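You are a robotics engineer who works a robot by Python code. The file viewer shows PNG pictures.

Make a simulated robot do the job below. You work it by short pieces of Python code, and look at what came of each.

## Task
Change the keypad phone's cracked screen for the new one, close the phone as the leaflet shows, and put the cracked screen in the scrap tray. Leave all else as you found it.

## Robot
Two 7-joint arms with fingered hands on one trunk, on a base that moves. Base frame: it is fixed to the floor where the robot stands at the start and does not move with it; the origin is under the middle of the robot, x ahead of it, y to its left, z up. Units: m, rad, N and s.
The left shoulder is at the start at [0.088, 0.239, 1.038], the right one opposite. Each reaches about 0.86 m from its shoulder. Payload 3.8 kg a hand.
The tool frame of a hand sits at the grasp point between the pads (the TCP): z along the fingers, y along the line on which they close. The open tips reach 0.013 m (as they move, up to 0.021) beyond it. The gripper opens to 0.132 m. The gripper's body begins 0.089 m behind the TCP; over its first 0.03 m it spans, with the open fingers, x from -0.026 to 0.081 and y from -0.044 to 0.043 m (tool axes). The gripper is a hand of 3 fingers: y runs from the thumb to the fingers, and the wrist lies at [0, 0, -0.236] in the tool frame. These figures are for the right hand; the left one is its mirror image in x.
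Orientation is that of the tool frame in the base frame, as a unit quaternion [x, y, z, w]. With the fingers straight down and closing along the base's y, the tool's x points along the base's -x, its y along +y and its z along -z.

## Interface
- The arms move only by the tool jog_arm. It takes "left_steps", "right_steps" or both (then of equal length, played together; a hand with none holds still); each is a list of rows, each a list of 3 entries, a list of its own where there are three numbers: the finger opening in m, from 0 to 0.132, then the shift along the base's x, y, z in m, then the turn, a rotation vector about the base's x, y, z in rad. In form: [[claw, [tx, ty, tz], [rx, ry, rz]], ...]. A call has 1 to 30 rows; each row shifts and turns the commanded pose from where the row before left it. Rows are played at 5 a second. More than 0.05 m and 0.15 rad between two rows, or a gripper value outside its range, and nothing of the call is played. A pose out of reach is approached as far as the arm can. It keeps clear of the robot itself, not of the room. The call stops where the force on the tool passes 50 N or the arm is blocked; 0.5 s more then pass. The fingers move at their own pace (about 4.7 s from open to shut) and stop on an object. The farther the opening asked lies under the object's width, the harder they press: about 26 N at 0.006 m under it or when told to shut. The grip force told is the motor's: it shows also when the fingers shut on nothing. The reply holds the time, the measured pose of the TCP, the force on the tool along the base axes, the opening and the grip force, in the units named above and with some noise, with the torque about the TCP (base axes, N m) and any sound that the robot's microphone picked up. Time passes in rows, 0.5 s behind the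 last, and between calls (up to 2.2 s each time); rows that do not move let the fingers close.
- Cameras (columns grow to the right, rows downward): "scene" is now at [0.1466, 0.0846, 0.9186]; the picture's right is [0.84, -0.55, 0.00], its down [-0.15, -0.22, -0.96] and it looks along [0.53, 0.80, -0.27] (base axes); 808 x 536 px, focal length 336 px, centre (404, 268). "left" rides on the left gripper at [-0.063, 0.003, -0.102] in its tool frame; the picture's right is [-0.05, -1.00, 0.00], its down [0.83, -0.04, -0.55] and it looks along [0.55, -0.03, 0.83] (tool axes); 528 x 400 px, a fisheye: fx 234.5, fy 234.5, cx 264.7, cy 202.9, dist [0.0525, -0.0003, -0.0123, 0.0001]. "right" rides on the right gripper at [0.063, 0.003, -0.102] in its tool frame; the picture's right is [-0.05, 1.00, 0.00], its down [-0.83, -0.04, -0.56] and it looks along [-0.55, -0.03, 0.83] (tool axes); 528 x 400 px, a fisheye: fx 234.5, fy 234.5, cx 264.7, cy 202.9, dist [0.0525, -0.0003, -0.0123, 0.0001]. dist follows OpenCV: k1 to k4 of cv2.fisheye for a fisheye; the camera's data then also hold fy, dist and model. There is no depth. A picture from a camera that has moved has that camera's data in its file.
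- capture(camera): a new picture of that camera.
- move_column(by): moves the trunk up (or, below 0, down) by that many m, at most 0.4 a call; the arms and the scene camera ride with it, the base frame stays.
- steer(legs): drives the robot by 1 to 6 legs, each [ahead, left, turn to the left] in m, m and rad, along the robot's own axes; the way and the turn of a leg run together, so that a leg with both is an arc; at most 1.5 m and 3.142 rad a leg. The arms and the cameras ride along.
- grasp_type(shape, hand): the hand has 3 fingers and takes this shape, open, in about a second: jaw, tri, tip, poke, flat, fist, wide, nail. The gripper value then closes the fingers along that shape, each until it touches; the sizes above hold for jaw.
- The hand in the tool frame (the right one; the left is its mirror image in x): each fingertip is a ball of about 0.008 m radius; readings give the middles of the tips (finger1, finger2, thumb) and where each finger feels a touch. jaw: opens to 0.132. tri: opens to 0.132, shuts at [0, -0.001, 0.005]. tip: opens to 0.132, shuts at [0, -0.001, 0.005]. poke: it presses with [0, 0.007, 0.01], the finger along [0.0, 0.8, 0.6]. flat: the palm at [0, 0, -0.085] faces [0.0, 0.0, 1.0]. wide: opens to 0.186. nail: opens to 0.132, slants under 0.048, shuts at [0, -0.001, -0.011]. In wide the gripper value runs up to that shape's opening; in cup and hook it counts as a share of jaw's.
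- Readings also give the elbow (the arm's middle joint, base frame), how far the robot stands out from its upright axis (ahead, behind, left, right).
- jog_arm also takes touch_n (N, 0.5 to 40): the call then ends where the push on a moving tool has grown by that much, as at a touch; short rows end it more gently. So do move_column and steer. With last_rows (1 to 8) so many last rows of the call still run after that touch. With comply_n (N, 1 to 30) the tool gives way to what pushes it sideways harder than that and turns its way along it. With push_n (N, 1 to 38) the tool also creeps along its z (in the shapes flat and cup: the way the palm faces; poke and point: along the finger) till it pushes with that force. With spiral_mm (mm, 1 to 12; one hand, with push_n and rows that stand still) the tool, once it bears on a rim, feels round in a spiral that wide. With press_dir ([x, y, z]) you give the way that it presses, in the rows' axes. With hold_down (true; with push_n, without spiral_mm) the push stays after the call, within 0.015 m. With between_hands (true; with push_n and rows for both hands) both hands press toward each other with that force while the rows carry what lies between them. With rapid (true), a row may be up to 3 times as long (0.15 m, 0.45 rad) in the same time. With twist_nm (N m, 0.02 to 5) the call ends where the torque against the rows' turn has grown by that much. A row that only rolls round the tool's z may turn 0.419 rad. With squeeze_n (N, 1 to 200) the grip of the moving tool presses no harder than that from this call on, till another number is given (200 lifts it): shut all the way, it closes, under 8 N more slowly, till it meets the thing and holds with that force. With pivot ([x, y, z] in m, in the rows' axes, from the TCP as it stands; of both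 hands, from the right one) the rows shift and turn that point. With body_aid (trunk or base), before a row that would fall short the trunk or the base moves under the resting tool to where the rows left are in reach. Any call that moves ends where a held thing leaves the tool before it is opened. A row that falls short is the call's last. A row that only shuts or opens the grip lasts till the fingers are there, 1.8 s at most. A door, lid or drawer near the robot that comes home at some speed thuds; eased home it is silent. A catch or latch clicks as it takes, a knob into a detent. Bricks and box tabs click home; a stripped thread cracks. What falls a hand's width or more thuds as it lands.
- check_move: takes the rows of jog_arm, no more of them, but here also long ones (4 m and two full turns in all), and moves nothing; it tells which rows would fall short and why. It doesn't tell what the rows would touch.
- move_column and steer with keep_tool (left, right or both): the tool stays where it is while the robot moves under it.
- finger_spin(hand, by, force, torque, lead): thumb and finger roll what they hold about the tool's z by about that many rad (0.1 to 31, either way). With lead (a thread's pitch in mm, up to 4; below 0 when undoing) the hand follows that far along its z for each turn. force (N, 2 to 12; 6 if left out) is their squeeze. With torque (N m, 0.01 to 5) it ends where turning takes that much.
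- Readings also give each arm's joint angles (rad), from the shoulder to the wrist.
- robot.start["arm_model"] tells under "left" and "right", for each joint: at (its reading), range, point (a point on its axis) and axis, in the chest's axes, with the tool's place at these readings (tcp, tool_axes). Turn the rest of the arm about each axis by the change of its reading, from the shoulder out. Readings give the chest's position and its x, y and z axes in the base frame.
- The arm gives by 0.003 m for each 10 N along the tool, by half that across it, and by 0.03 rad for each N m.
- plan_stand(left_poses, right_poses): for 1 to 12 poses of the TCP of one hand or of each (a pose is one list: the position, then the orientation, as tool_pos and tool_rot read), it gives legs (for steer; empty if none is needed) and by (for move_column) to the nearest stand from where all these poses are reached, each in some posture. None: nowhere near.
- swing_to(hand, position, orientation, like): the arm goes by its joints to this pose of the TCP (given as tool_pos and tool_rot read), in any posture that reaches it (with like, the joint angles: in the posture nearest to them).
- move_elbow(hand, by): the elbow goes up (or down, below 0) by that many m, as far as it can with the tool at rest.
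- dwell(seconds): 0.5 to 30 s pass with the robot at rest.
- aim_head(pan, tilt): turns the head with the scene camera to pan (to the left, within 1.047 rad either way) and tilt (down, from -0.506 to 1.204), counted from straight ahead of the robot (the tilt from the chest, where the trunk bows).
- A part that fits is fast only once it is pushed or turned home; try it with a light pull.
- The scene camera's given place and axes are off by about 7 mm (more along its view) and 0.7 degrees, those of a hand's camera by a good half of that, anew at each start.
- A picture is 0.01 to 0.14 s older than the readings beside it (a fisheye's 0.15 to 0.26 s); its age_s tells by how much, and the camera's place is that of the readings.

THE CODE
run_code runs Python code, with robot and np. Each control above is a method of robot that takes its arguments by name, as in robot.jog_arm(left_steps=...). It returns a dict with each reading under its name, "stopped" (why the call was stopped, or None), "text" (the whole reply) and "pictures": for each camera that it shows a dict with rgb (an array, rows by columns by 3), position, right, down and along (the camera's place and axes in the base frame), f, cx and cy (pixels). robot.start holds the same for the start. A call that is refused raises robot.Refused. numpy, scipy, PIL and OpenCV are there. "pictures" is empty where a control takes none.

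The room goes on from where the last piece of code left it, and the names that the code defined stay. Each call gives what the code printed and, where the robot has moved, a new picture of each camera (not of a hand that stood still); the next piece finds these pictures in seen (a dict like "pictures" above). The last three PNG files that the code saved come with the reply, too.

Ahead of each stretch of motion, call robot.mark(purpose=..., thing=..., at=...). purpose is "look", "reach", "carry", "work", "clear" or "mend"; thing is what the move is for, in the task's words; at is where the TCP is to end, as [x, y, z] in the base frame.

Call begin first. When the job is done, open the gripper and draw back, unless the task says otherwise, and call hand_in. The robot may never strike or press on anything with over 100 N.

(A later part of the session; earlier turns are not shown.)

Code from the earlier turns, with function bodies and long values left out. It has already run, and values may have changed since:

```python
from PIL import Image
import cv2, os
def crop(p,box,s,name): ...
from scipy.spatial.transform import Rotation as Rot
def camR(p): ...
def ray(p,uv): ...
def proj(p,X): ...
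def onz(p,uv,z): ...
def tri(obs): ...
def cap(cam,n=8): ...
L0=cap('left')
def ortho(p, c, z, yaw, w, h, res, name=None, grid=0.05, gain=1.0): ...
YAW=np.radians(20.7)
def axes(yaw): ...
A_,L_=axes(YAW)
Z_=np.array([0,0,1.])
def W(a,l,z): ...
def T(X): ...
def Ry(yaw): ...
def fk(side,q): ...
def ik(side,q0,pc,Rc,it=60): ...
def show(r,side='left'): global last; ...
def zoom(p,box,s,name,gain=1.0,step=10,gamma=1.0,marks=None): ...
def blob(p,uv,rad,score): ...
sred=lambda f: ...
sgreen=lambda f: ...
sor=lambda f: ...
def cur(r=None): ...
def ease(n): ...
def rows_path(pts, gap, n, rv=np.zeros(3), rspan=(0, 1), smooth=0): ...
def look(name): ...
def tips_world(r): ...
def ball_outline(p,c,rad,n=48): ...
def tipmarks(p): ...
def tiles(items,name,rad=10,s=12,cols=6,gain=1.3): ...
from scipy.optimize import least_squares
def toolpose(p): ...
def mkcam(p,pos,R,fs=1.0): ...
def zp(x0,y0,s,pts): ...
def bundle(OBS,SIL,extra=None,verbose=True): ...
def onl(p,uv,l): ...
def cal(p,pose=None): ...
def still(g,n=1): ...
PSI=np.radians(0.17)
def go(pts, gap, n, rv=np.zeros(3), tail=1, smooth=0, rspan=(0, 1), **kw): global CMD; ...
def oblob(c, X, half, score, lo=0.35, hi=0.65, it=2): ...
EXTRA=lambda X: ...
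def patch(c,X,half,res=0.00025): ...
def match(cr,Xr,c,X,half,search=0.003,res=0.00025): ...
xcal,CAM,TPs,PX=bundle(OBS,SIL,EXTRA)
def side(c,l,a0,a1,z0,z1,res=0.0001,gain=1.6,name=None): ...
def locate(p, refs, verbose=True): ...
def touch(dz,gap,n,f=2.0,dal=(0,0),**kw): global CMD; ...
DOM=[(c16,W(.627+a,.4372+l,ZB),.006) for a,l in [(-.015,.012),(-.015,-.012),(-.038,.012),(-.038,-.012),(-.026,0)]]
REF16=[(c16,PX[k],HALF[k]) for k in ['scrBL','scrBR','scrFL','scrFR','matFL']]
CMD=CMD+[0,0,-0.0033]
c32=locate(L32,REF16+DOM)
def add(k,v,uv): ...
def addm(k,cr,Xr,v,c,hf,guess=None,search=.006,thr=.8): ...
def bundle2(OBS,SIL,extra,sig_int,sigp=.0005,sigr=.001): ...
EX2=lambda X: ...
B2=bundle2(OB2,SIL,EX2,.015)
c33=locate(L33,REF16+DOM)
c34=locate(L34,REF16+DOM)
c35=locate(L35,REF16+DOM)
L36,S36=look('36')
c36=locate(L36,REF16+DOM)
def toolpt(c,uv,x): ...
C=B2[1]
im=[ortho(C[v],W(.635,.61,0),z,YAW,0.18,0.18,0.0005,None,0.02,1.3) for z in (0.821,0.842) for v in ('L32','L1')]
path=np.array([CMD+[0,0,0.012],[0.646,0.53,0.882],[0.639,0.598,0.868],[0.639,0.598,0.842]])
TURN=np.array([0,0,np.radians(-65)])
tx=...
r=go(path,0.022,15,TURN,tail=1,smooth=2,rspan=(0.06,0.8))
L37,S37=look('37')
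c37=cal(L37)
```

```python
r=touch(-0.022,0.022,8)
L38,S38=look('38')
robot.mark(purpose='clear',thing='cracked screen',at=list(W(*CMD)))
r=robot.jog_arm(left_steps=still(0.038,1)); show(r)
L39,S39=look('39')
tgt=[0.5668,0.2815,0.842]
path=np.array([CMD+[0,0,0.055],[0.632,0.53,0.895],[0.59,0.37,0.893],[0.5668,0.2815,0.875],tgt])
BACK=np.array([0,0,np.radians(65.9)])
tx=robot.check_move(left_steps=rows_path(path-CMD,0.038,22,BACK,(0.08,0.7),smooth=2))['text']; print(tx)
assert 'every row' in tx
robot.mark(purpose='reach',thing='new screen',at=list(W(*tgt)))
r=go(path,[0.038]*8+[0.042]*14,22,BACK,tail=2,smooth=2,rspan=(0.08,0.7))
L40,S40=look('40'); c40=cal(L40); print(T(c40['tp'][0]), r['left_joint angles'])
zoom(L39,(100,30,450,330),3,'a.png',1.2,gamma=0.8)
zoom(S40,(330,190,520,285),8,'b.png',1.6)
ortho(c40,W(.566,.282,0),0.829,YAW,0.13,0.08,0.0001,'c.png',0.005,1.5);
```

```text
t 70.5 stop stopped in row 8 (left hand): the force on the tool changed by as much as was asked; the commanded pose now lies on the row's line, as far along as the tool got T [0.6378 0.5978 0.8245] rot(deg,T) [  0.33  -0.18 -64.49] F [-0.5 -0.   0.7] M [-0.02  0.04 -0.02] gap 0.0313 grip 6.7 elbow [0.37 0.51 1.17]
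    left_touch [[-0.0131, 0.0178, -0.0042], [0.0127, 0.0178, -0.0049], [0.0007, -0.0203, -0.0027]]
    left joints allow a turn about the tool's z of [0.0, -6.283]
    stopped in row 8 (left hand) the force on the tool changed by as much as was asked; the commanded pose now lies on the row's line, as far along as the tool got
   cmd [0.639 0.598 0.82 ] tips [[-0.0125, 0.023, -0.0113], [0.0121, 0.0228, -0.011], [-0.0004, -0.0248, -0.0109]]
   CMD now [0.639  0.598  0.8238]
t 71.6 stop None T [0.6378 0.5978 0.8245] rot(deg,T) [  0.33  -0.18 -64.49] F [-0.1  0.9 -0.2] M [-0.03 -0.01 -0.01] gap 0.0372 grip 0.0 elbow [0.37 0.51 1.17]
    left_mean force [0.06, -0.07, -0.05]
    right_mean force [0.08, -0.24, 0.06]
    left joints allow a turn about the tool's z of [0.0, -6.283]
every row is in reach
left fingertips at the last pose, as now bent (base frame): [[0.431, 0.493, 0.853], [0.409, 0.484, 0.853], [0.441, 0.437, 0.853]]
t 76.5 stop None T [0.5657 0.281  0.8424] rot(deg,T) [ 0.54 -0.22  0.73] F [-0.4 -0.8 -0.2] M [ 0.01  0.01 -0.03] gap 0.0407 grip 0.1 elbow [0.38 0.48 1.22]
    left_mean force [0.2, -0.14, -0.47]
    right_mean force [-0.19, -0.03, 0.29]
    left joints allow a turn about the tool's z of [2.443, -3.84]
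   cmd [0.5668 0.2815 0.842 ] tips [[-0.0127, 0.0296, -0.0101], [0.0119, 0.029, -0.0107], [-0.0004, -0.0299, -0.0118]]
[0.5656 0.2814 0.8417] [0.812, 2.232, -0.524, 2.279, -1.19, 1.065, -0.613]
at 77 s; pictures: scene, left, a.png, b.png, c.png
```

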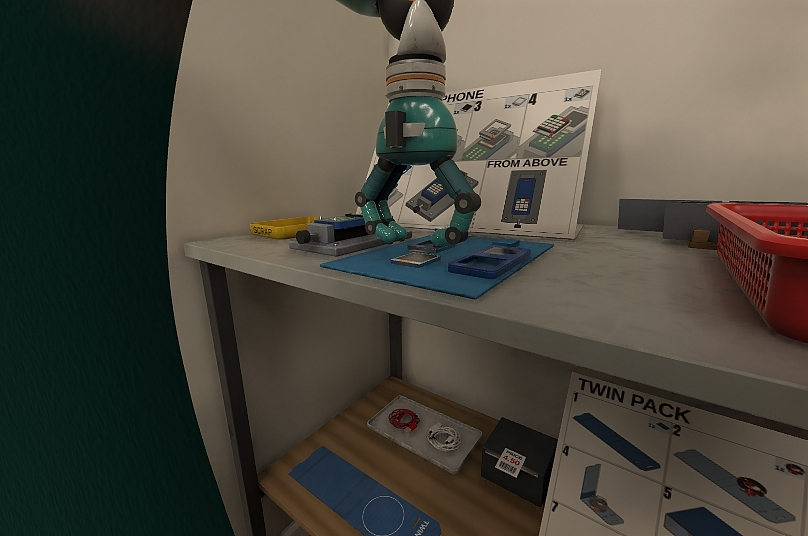

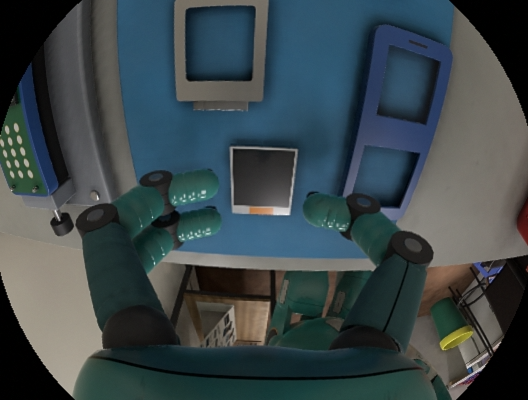

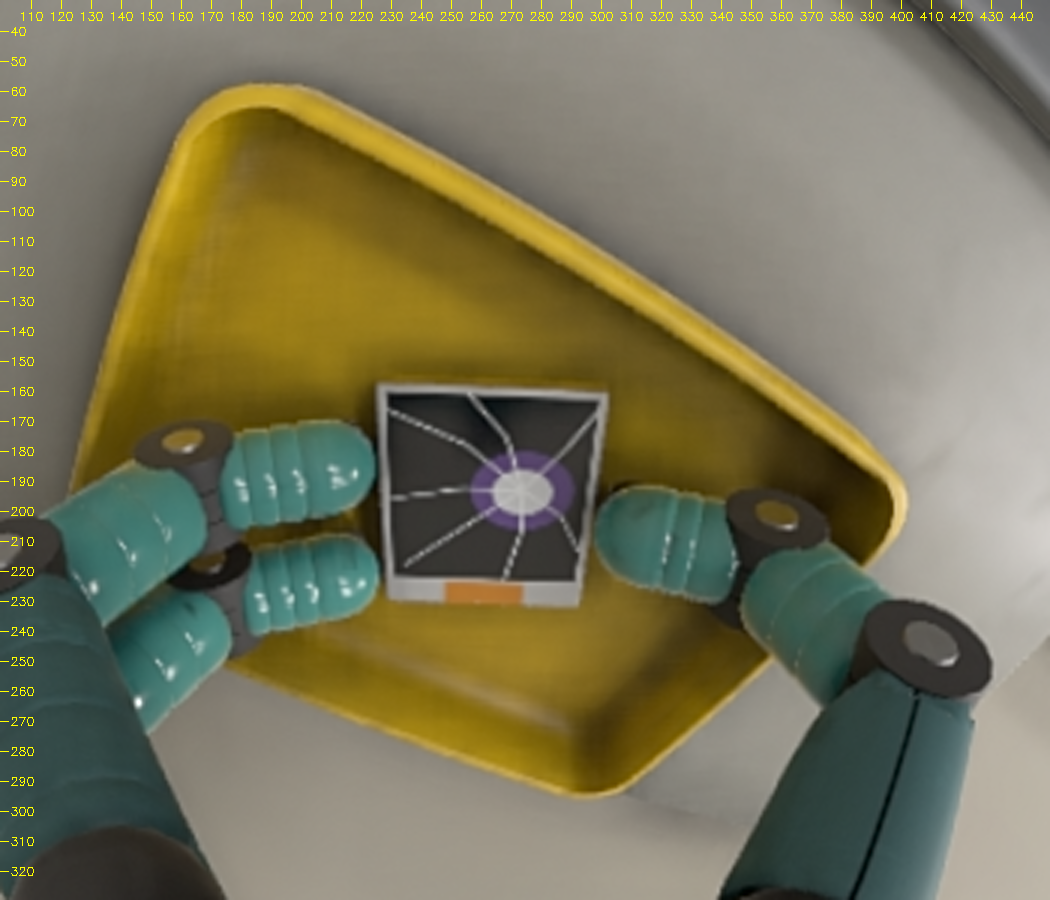

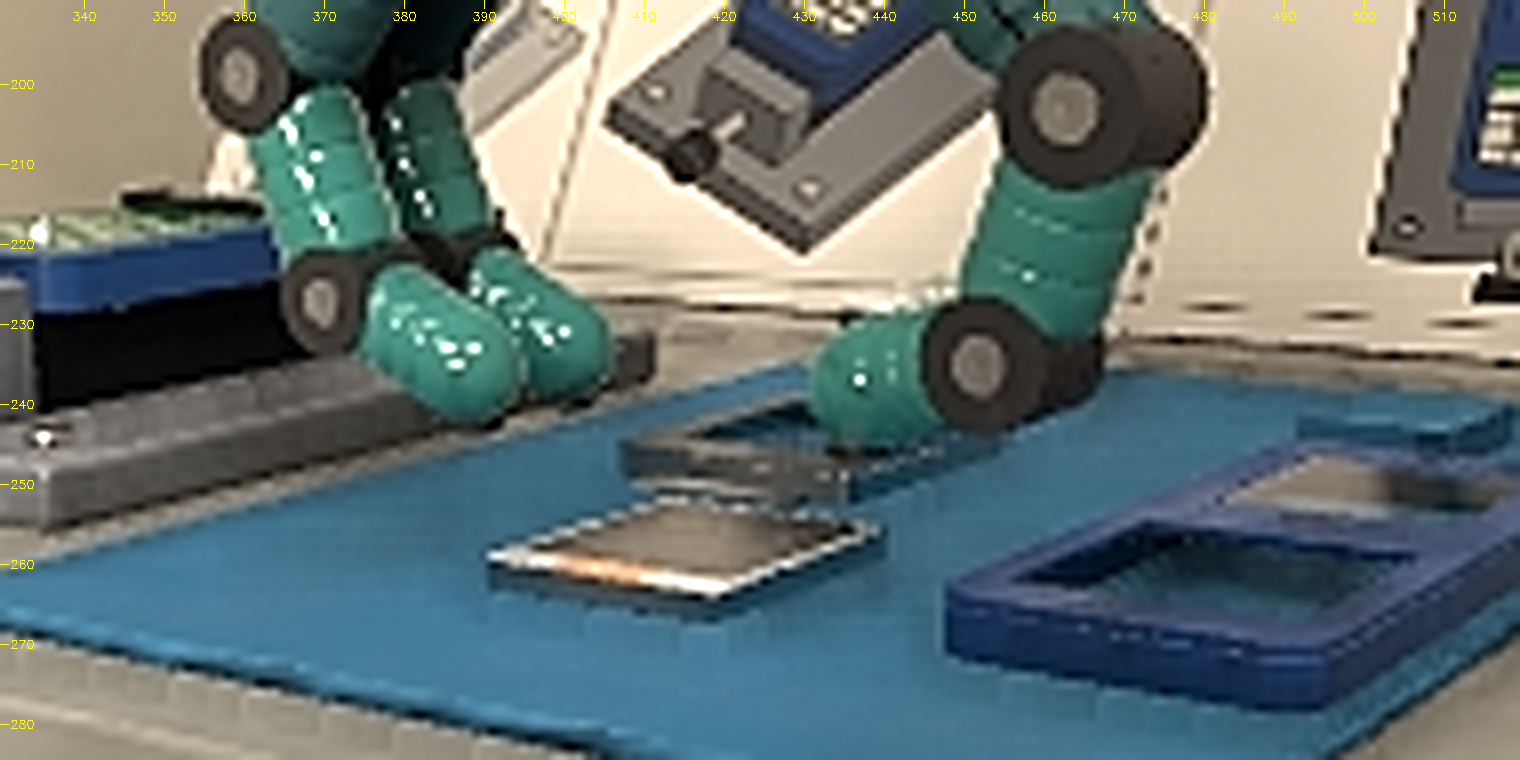

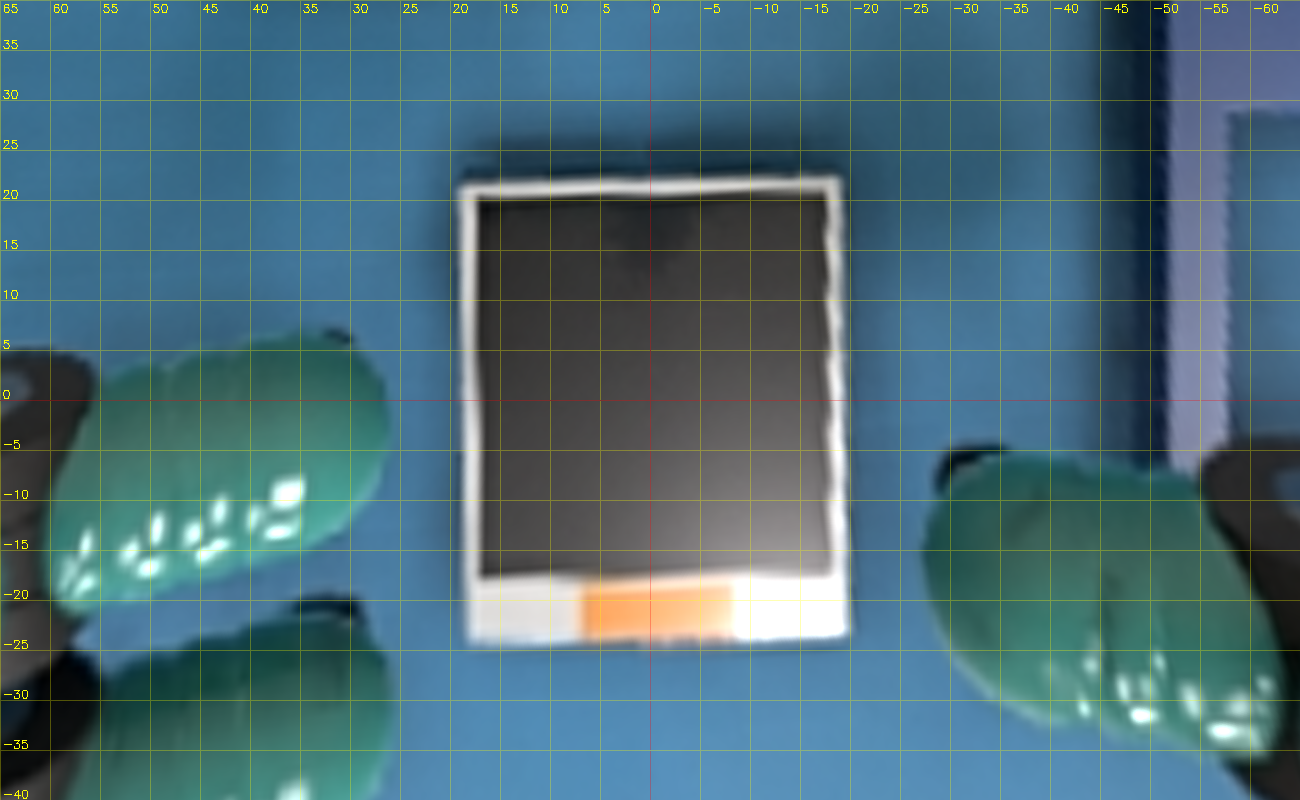

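```python
from scipy.ndimage import gaussian_filter1d
MT=np.stack([A_,L_,Z_],1)
def PM(pose): return W(*pose[:3]), MT@Rot.from_rotvec(pose[3:6]).as_matrix()
def find_edges(c,pose,segs,search=.0009,chan=None):
    # seg: (axis 0=a/1=l, position, from, to, polarity along +axis)
    o,M=PM(pose); g=(c['f32'].mean(2) if chan is None else chan(c['f32'])).astype(np.float32); out=[]
    ds=np.arange(-search-.0005,search+.0005,.00005)
    for ax,pos,t0,t1,pol in segs:
        rays=[]
        for t in np.arange(t0,t1,.001):
            P=np.zeros((5,len(ds),3)); P[...,ax]=pos+ds; P[...,1-ax]=t+np.linspace(-.0005,.0005,5)[:,None]
            q=proj(c,(P@M.T+o).reshape(-1,3)).reshape(5,-1,2).astype(np.float32)
            pr=cv2.remap(g,q[...,0],q[...,1],cv2.INTER_CUBIC).mean(0); gr=pol*gaussian_filter1d(pr,4,order=1)
            i=10+gr[10:-10].argmax()
            if i<=10 or i>=len(ds)-11 or gr[i]<0.3: continue
            w=np.clip(gr[i-10:i+11]-.4*gr[i],0,None); d=(w*ds[i-10:i+11]).sum()/w.sum()
            X=np.zeros(3); X[ax]=pos+d; X[1-ax]=t; rays.append(M@X+o-c['position'])
        out.append(np.array(rays).reshape(-1,3))
    return out
def edge_res(c,pose,segs,E):
    o,M=PM(pose); oc=M.T@(c['position']-o); out=[]
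    for (ax,pos,*_),R_ in zip(segs,E):
        d=R_@M; out.append((oc+d*(-oc[2]/d[:,2:3]))[:,ax]-pos)
    return out
def fitpart(c,pose,segs,free=(0,1,2,5),searches=(.002,.0009,.0007),chan=None,name=''):
    pose=np.array(pose,float); free=list(free)
    for s_ in searches:
        E=find_edges(c,pose,segs,s_,chan)
        def f(x): q=pose.copy(); q[free]+=x; return np.concatenate(edge_res(c,q,segs,E))/.0001
        so=least_squares(f,np.zeros(len(free)),x_scale=1e-3,loss='cauchy'); pose[free]+=so.x
    rs=edge_res(c,pose,segs,E); tp=T(c['tp'][0]); tr=T((c['tp'][1]*Ry(YAW).inv()).as_rotvec())
    print(name,'pose',pose[:3].round(5),np.degrees(pose[3:]).round(2),'rel tool mm',((pose[:3]-tp)*1000).round(2),np.degrees(pose[3:]-tr).round(2),'res',[(len(x),round(float(np.median(x))*1000,2)) for x in rs if len(x)])
    return pose
def tune(c,pose,segs,chan=None):
    for s_ in (.001,.0007):
        rs=edge_res(c,pose,segs,find_edges(c,pose,segs,s_,chan)); segs=[(s[0],s[1]+float(np.median(x)),*s[2:]) for s,x in zip(segs,rs)]
    return segs
SCR=[(1,.0176,-.014,.019,1),(1,-.0176,-.014,.019,-1),(0,.0213,-.015,.015,1),(0,-.0166,-.015,.015,-1)]
P_SCR=np.array([.654,.4372,.8655,0,0,PSI]); SCR=tune(c34,P_SCR,SCR); print(SCR)
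for nm,c in [('32',c32),('33',c33),('34',c34),('35',c35)]: fitpart(c,P_SCR,SCR,name=nm)
fitpart(c36,P_SCR+[0,0,.007,0,0,0],SCR,name='36')
P40=fitpart(c40,[.565,.2817,.829,0,0,.024],SCR,name='new')
fitpart(c40,P40,SCR,free=range(6),name='new6');
```

```text
[(1, 0.017267993591961555, -0.014, 0.019, 1), (1, -0.01756928463624254, -0.014, 0.019, -1), (0, 0.021471261588236434, -0.015, 0.015, 1), (0, -0.016623860346237286, -0.015, 0.015, -1)]
32 pose [0.654  0.4372 0.8653] [0.  0.  0.3] rel tool mm [ -0.16  -0.52 -13.55] [-0.13  0.15 -0.03] res [(33, 0.1), (32, -0.06), (30, -0.03), (30, 0.14)]
33 pose [0.654  0.4372 0.8656] [0.   0.   0.21] rel tool mm [-0.03  1.25  0.85] [-0.1   0.17 -0.06] res [(33, 0.0), (33, -0.03), (30, 0.0), (30, 0.02)]
34 pose [0.654  0.4372 0.8655] [0.   0.   0.14] rel tool mm [0.07 0.43 5.26] [-0.16  0.14 -0.16] res [(32, -0.01), (33, 0.01), (30, 0.01), (30, 0.02)]
35 pose [0.6538 0.4372 0.8656] [0.   0.   0.22] rel tool mm [0.09 0.6  5.94] [-0.15  0.15 -0.09] res [(26, -0.0), (24, -0.05), (30, -0.02), (30, 0.04)]
36 pose [0.6538 0.4374 0.873 ] [0.   0.   0.23] rel tool mm [0.13 0.61 5.93] [-0.17  0.19 -0.07] res [(25, -0.02), (25, 0.01), (30, -0.01), (30, -0.01)]
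new pose [0.5655 0.2818 0.8298] [0.   0.   1.01] rel tool mm [ -0.11   0.38 -11.9 ] [-0.51  0.12  0.26] res [(33, 0.04), (33, -0.05), (30, -0.03), (30, 0.11)]
new6 pose [0.5657 0.2817 0.8301] [ 0.45 -0.84  0.93] rel tool mm [  0.08   0.36 -11.66] [-0.07 -0.72  0.18] res [(33, 0.0), (33, 0.0), (30, 0.0), (30, -0.06)]
at 77 s; pictures: none, as the robot has not moved
```

```python
r=go(CMD+[0,0,-0.0174],0.037,4,rv=np.radians(W(-0.3,0,0.2)),tail=2)
L41,S41=look('41'); c41=cal(L41)
P41=fitpart(c41,P40,SCR,name='new')
zoom(L41,(190,130,340,250),8,'a.png',1.1,gamma=0.6)
zoom(S41,(330,190,520,285),8,'b.png',1.6);
```

```text
t 77.8 stop None T [0.5659 0.2822 0.824 ] rot(deg,T) [-0.34  0.06  1.2 ] F [-0.  -0.1 -0.2] M [0. 0. 0.] gap 0.0362 grip 0.0 elbow [0.39 0.48 1.2 ]
    left_mean force [0.01, -0.01, 0.09]
    right_mean force [-0.36, -0.15, -0.24]
    left joints allow a turn about the tool's z of [2.443, -3.84]
   cmd [0.5668 0.2815 0.8246] tips [[-0.0123, 0.0263, -0.0111], [0.0121, 0.026, -0.011], [0.0007, -0.0278, -0.012]]
new pose [0.5665 0.2815 0.8295] [0.   0.   0.83] rel tool mm [0.03 0.04 5.3 ] [ 0.29 -0.02 -0.36] res [(33, -0.02), (33, 0.0), (30, 0.02), (30, 0.04)]
at 78 s; pictures: scene, left, a.png, b.png
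```

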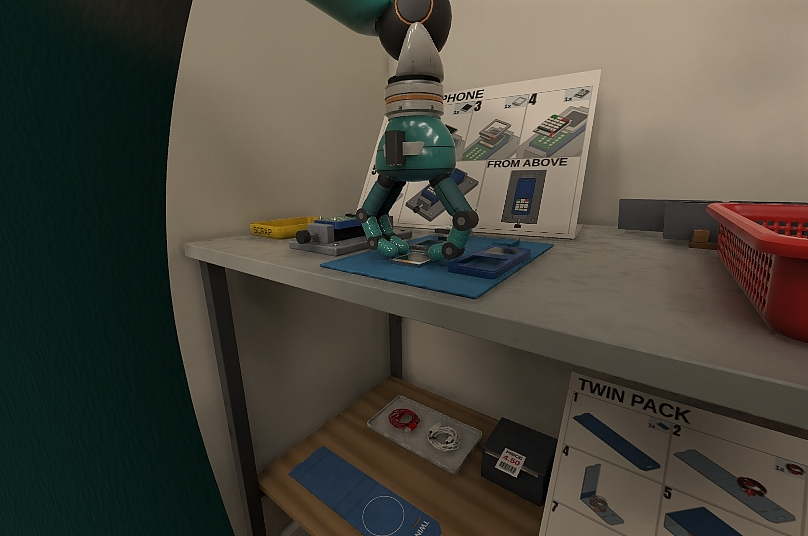

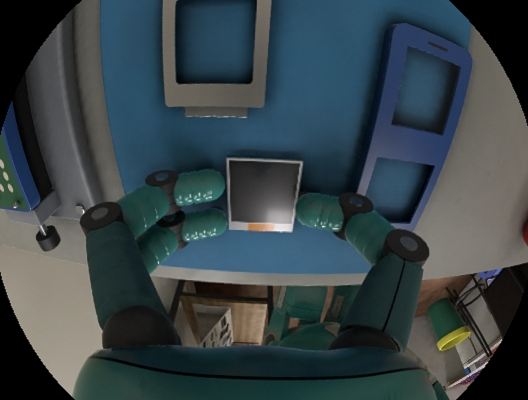

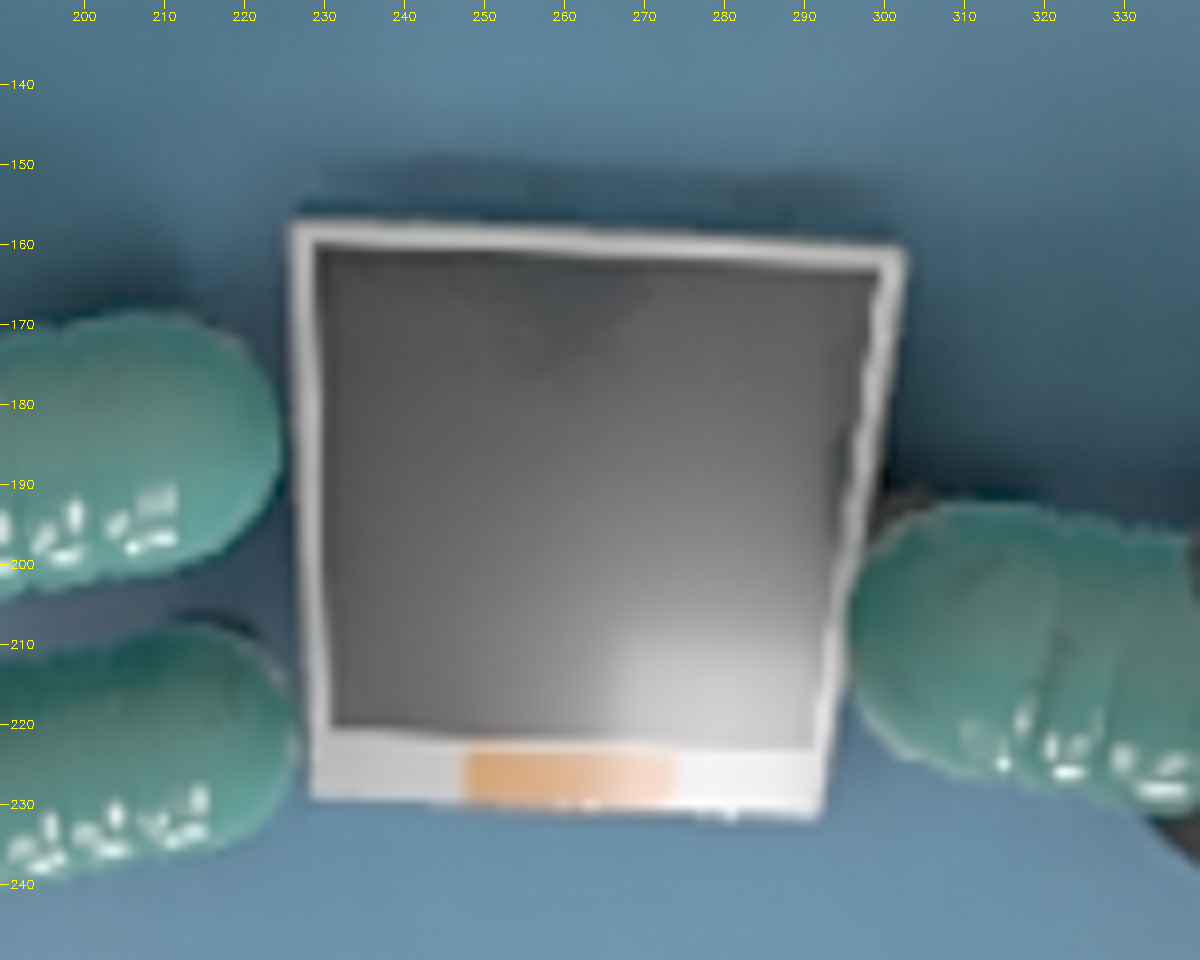

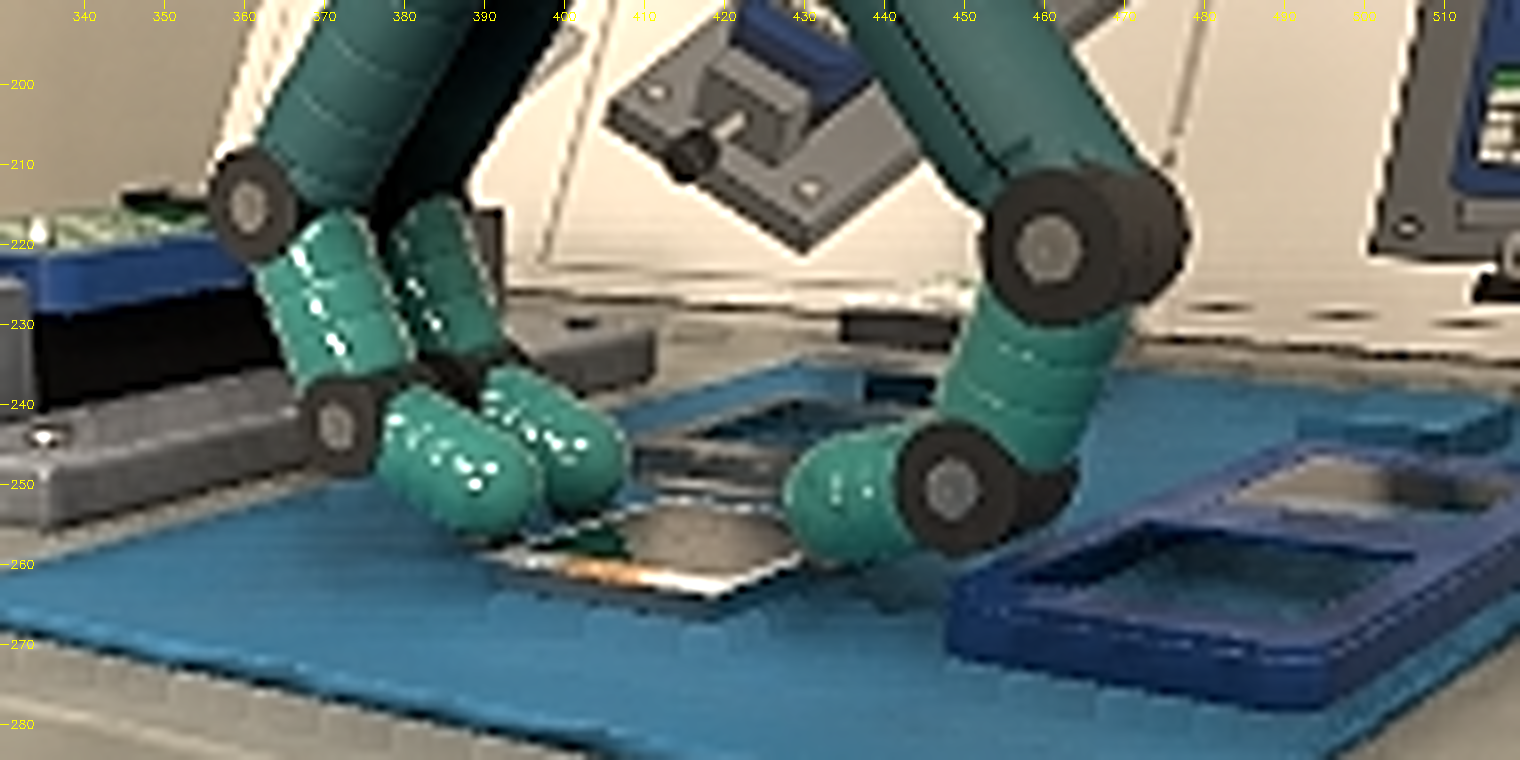

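```python
r=robot.jog_arm(left_steps=still(0.022,4),squeeze_n=6); show(r); print(r['left_fingertips'])
L42,S42=look('42'); c42=cal(L42); P42=fitpart(c42,P41,SCR,name='gripped')
if r['left_gripper_force']>4 and r['left_finger_gap']>0.029 and all(t is not None for t in r['left_touch']):
    robot.mark(purpose='carry',thing='new screen',at=list(W(0.654,0.4368,0.860)))
    r=go(CMD+[0,0,0.014],0.022,3,tail=1)
    L43,S43=look('43'); c43=cal(L43); P43=fitpart(c43,P42+[0,0,.014,0,0,0],SCR,name='lifted')
    zoom(L43,(190,130,340,250),8,'a.png',1.1,gamma=0.6)
    zoom(S43,(330,190,520,285),8,'b.png',1.6)
```

```text
t 79.3 stop stopped in row 3 (left hand): the held thing left the tool; the commanded pose is now the measured one T [0.566  0.2822 0.8243] rot(deg,T) [-0.25 -0.07  1.2 ] F [ 0.3 -0.1  1.6] M [0.03 0.01 0.01] gap 0.0208 grip 0.0 elbow [0.39 0.48 1.2 ]
    left_mean force [0.03, 0.11, 0.29]
    left_touch [[-0.0105, 0.0117, -0.0047], [0.0122, 0.0122, -0.0043], None]
    right_mean force [0.06, -0.04, -0.1]
    left joints allow a turn about the tool's z of [2.443, -3.84]
    stopped in row 3 (left hand) the held thing left the tool; the commanded pose is now the measured one
[[-0.0123, 0.0176, -0.0108], [0.0122, 0.0169, -0.0114], [0.0003, -0.0203, -0.0127]]
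gripped pose [0.5668 0.2816 0.8297] [0.   0.   3.31] rel tool mm [0.31 0.19 5.3 ] [0.24 0.06 2.12] res [(12, -0.01), (1, -0.05), (28, -0.0), (28, 0.01)]
at 79 s; pictures: scene, left
```

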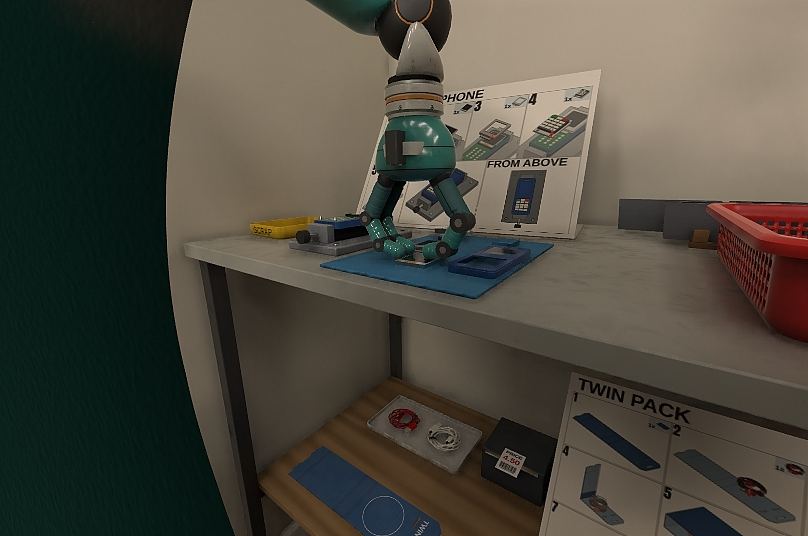

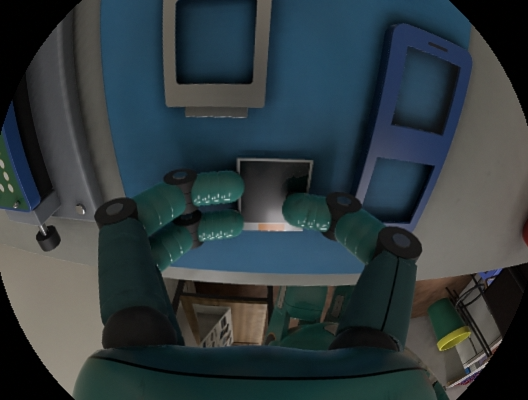

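```python
zoom(L42,(190,130,340,250),8,'a.png',1.1,gamma=0.6)
zoom(S42,(370,225,480,280),14,'b.png',1.6)
P42=fitpart(c42,P41+[0,-.0055,0,0,0,0],SCR,name='slid')
ortho(c42,W(.566,.282,0),0.8295,YAW,0.13,0.08,0.0001,'c.png',0.005,1.5);
```

```text
slid pose [0.5669 0.2757 0.8295] [0.   0.   2.31] rel tool mm [ 0.4  -5.68  5.06] [0.24 0.06 1.13] res [(22, -0.01), (15, -0.02), (30, 0.0), (25, 0.01)]
at 79 s; pictures: a.png, b.png, c.png
```

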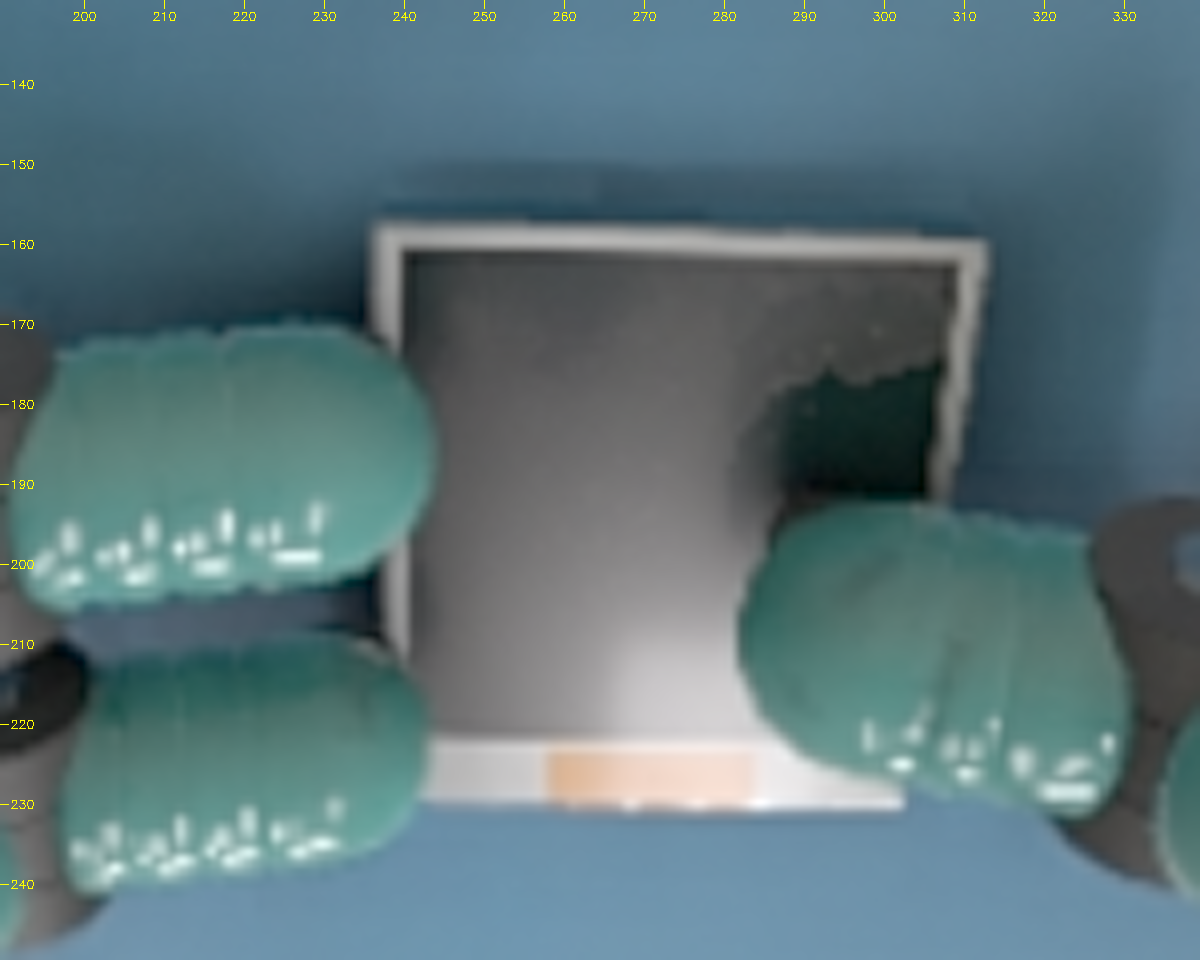

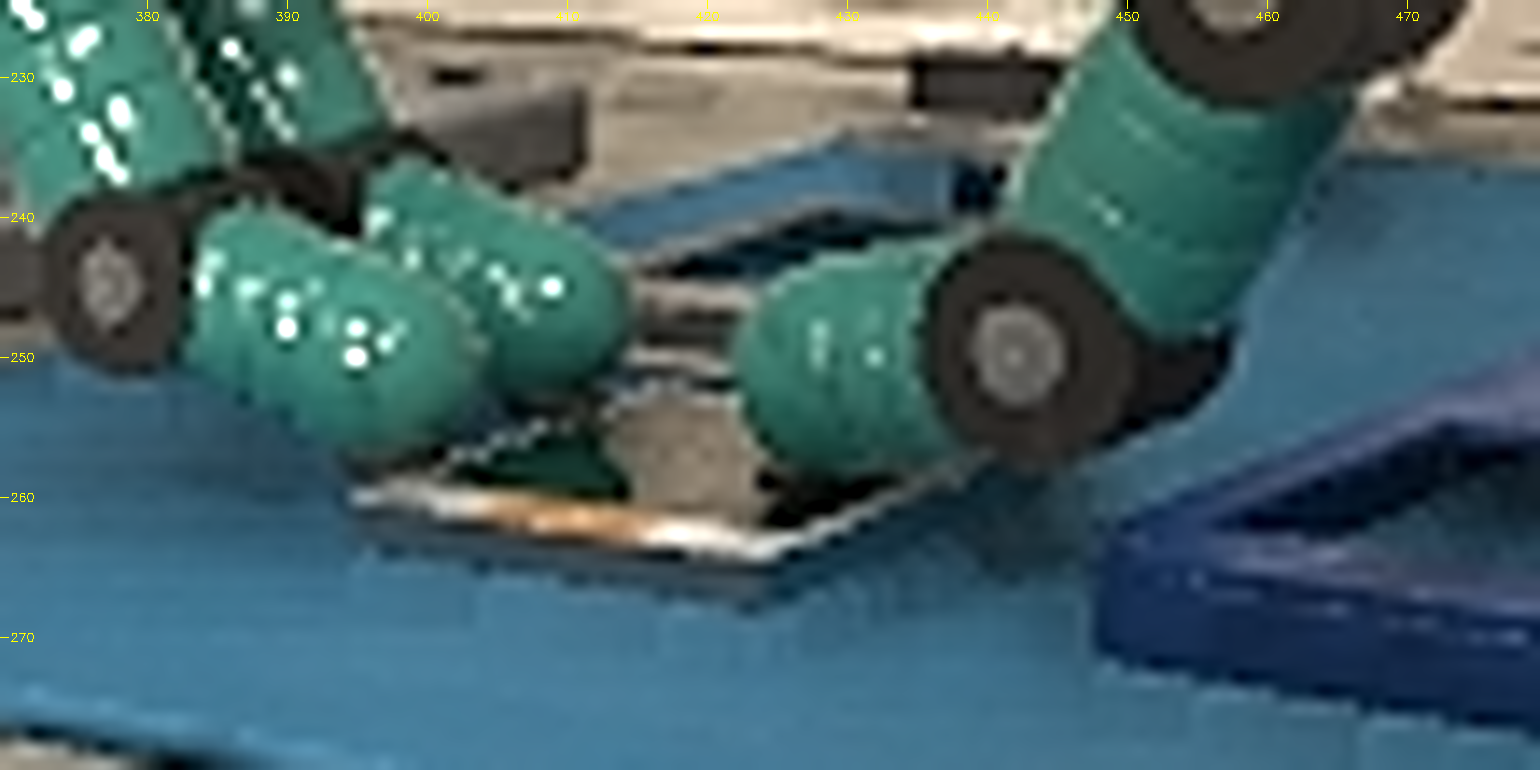

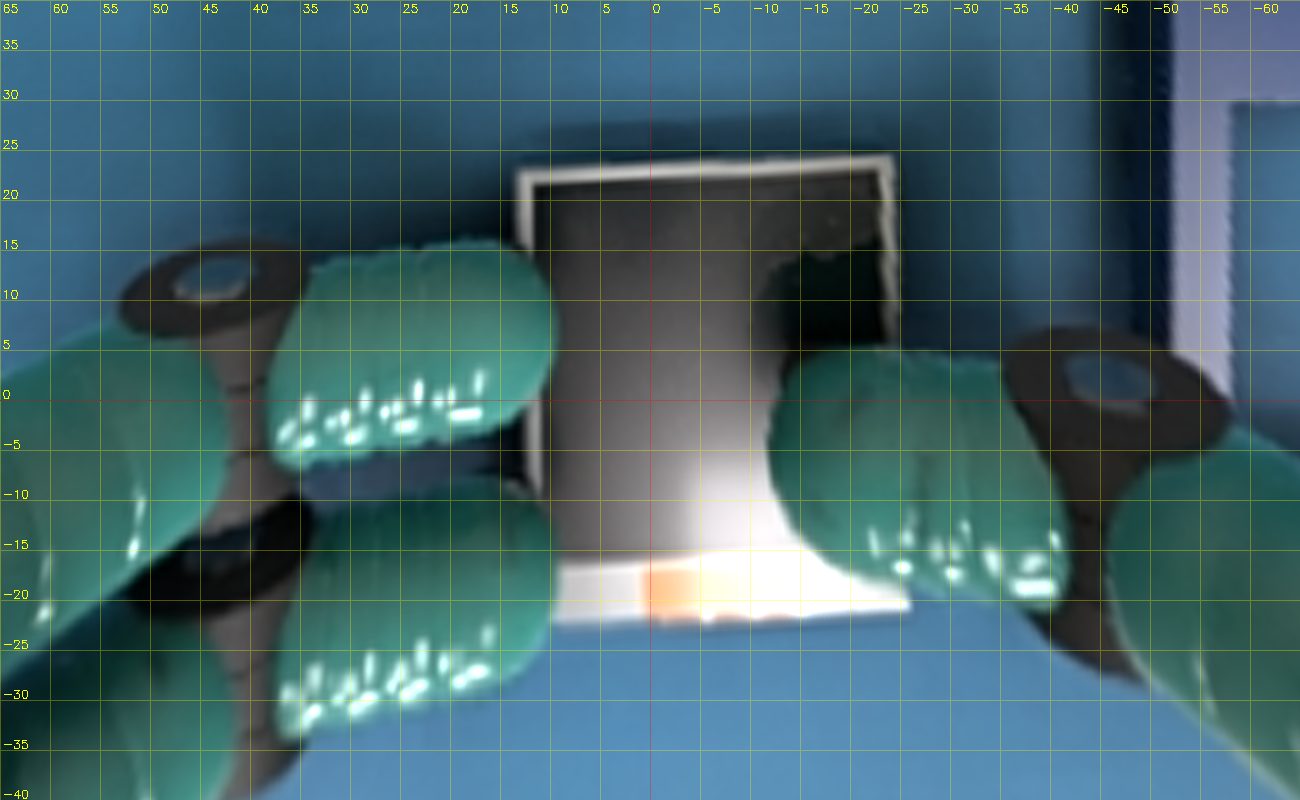

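```python
CMD=T(c42['tp'][0]).copy()
tgt=CMD+[0.0004,-0.0059,-0.0013]
robot.mark(purpose='mend',thing='new screen',at=list(W(*tgt)))
rows=rows_path([[0,0,0.0015]],0.039,1)+rows_path([[0.0004,-0.0059,0]],0.039,4,np.radians(W(0.35,0,1.1)))+rows_path([[0,0,-0.0028]],0.039,2)+still(0.039,2)
r=robot.jog_arm(left_steps=rows); CMD=tgt; show(r); print(r['left_fingertips'])
L43,S43=look('43'); c43=cal(L43); P43=fitpart(c43,P42,SCR,name='new')
zoom(L43,(190,130,340,250),8,'a.png',1.1,gamma=0.6)
zoom(S43,(370,225,480,280),14,'b.png',1.6);
```

```text
t 81.1 stop None T [0.5664 0.2758 0.8254] rot(deg,T) [-0.49 -0.14  2.37] F [-0.3  1.1  2.7] M [-0.11 -0.   -0.04] gap 0.0376 grip 0.1 elbow [0.4  0.48 1.2 ]
    left_mean force [-0.49, 0.63, 2.46]
    left_touch [None, None, [0.0001, -0.0443, -0.0077]]
    right_mean force [0.26, 0.62, -0.27]
    left joints allow a turn about the tool's z of [2.443, -3.84]
[[-0.0123, 0.0278, -0.0104], [0.0117, 0.0281, -0.0108], [0.0005, -0.0281, -0.0122]]
new pose [0.5665 0.2765 0.8303] [0.   0.   2.21] rel tool mm [0.3  0.56 4.89] [ 0.48  0.07 -0.04] res [(33, 0.03), (33, -0.02), (30, -0.02), (30, 0.12)]
at 81 s; pictures: scene, left, a.png, b.png
```

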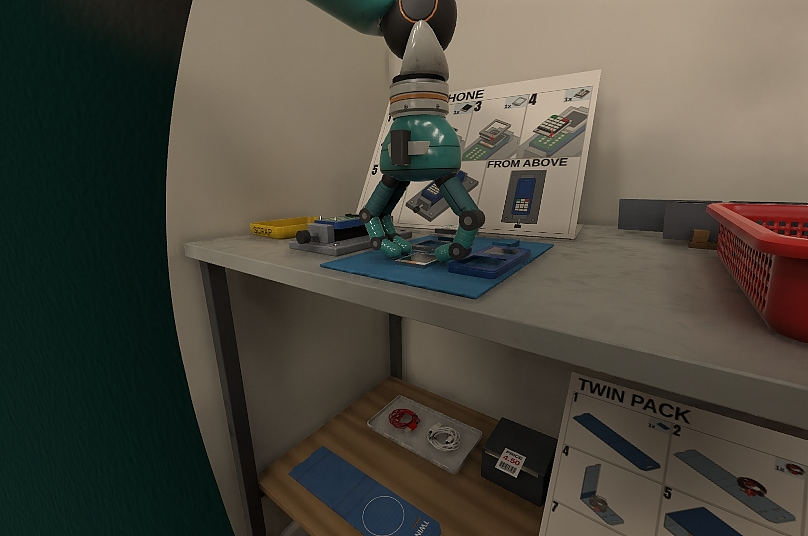

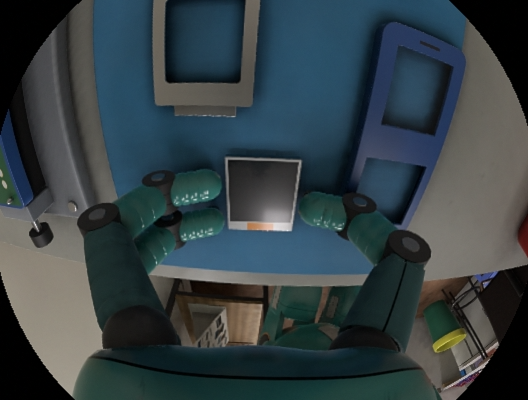

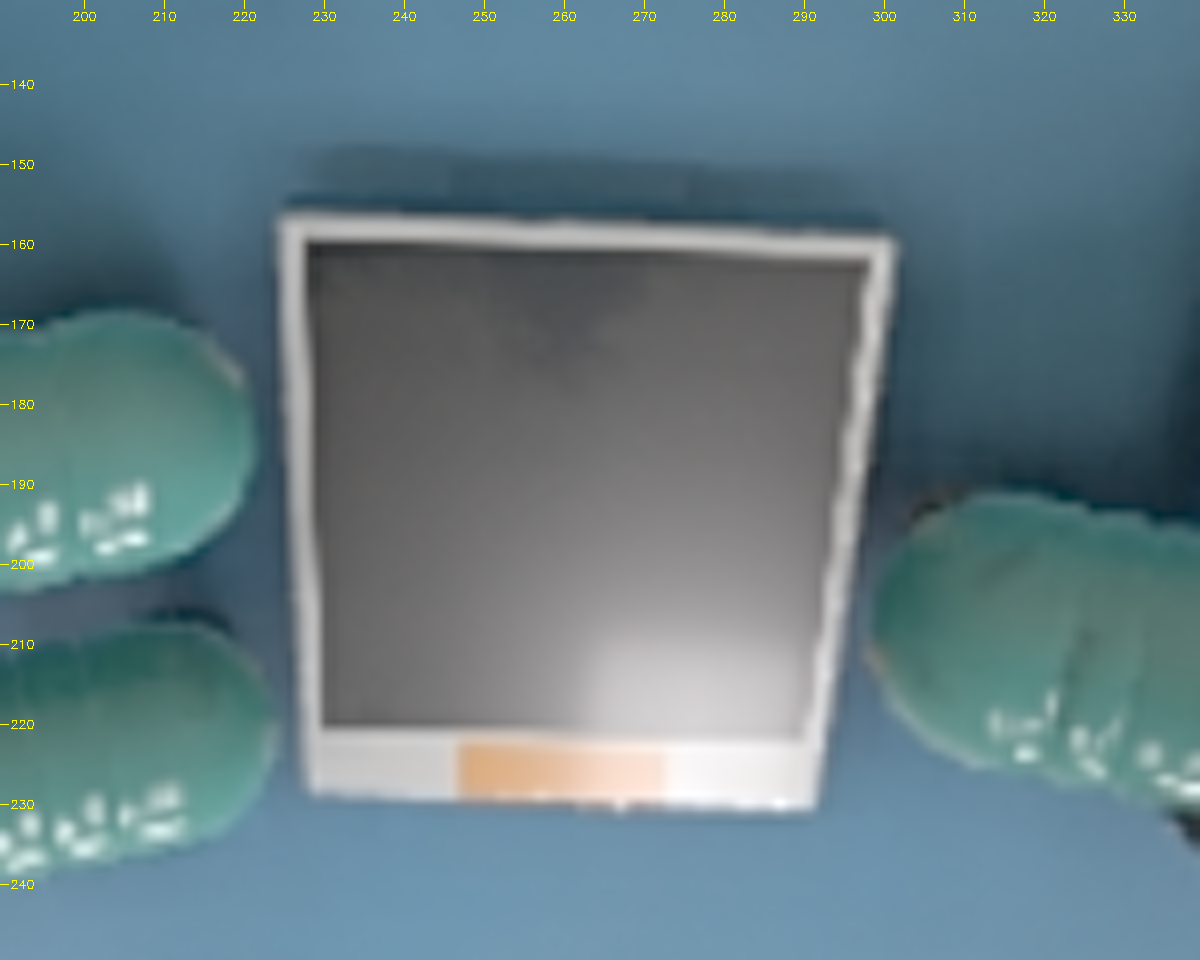

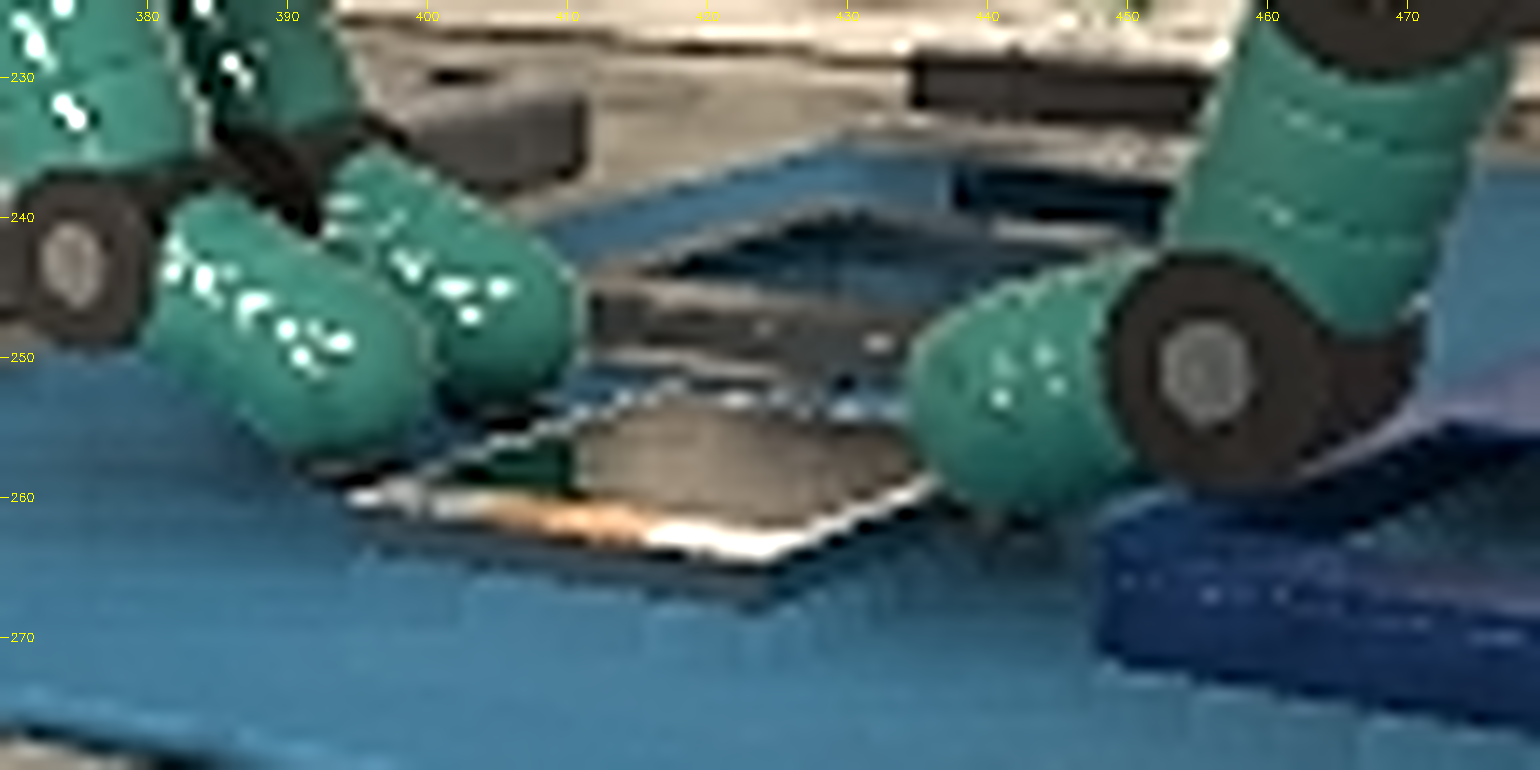

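```python
rows=rows_path([[0,0,0.0015],[0,0.0032,0.0015],[0,0.0034,-0.0005],[0,0.0055,-0.0008]],0.039,6)+still(0.039,2)
r=robot.jog_arm(left_steps=rows); CMD=CMD+[0,0.0055,-0.0008]; show(r); print(r['left_fingertips'])
L44,S44=look('44'); c44=cal(L44); P44=fitpart(c44,P43+[0,.001,0,0,0,0],SCR,name='new')
zoom(L44,(190,130,340,250),8,'a.png',1.1,gamma=0.6)
zoom(S44,(370,225,480,280),14,'b.png',1.6);
```

```text
t 82.8 stop None T [0.5667 0.2809 0.825 ] rot(deg,T) [ 0.09 -0.13  2.14] F [-0.9 -0.9  3.6] M [-0.15  0.   -0.04] gap 0.039 grip 0.0 elbow [0.39 0.48 1.2 ]
    left_mean force [-0.39, -0.83, 3.09]
    left_touch [None, None, [0.0, -0.0493, -0.0077]]
    right_mean force [-0.15, -0.15, 0.1]
    left joints allow a turn about the tool's z of [2.443, -3.84]
[[-0.0123, 0.0278, -0.0104], [0.0117, 0.0281, -0.0108], [0.0, -0.0291, -0.0122]]
new pose [0.5666 0.2781 0.8296] [0.   0.   2.29] rel tool mm [ 0.02 -2.96  5.41] [0.03 0.13 0.14] res [(33, 0.05), (28, -0.05), (30, -0.02), (30, 0.04)]
at 83 s; pictures: scene, left, a.png, b.png
```

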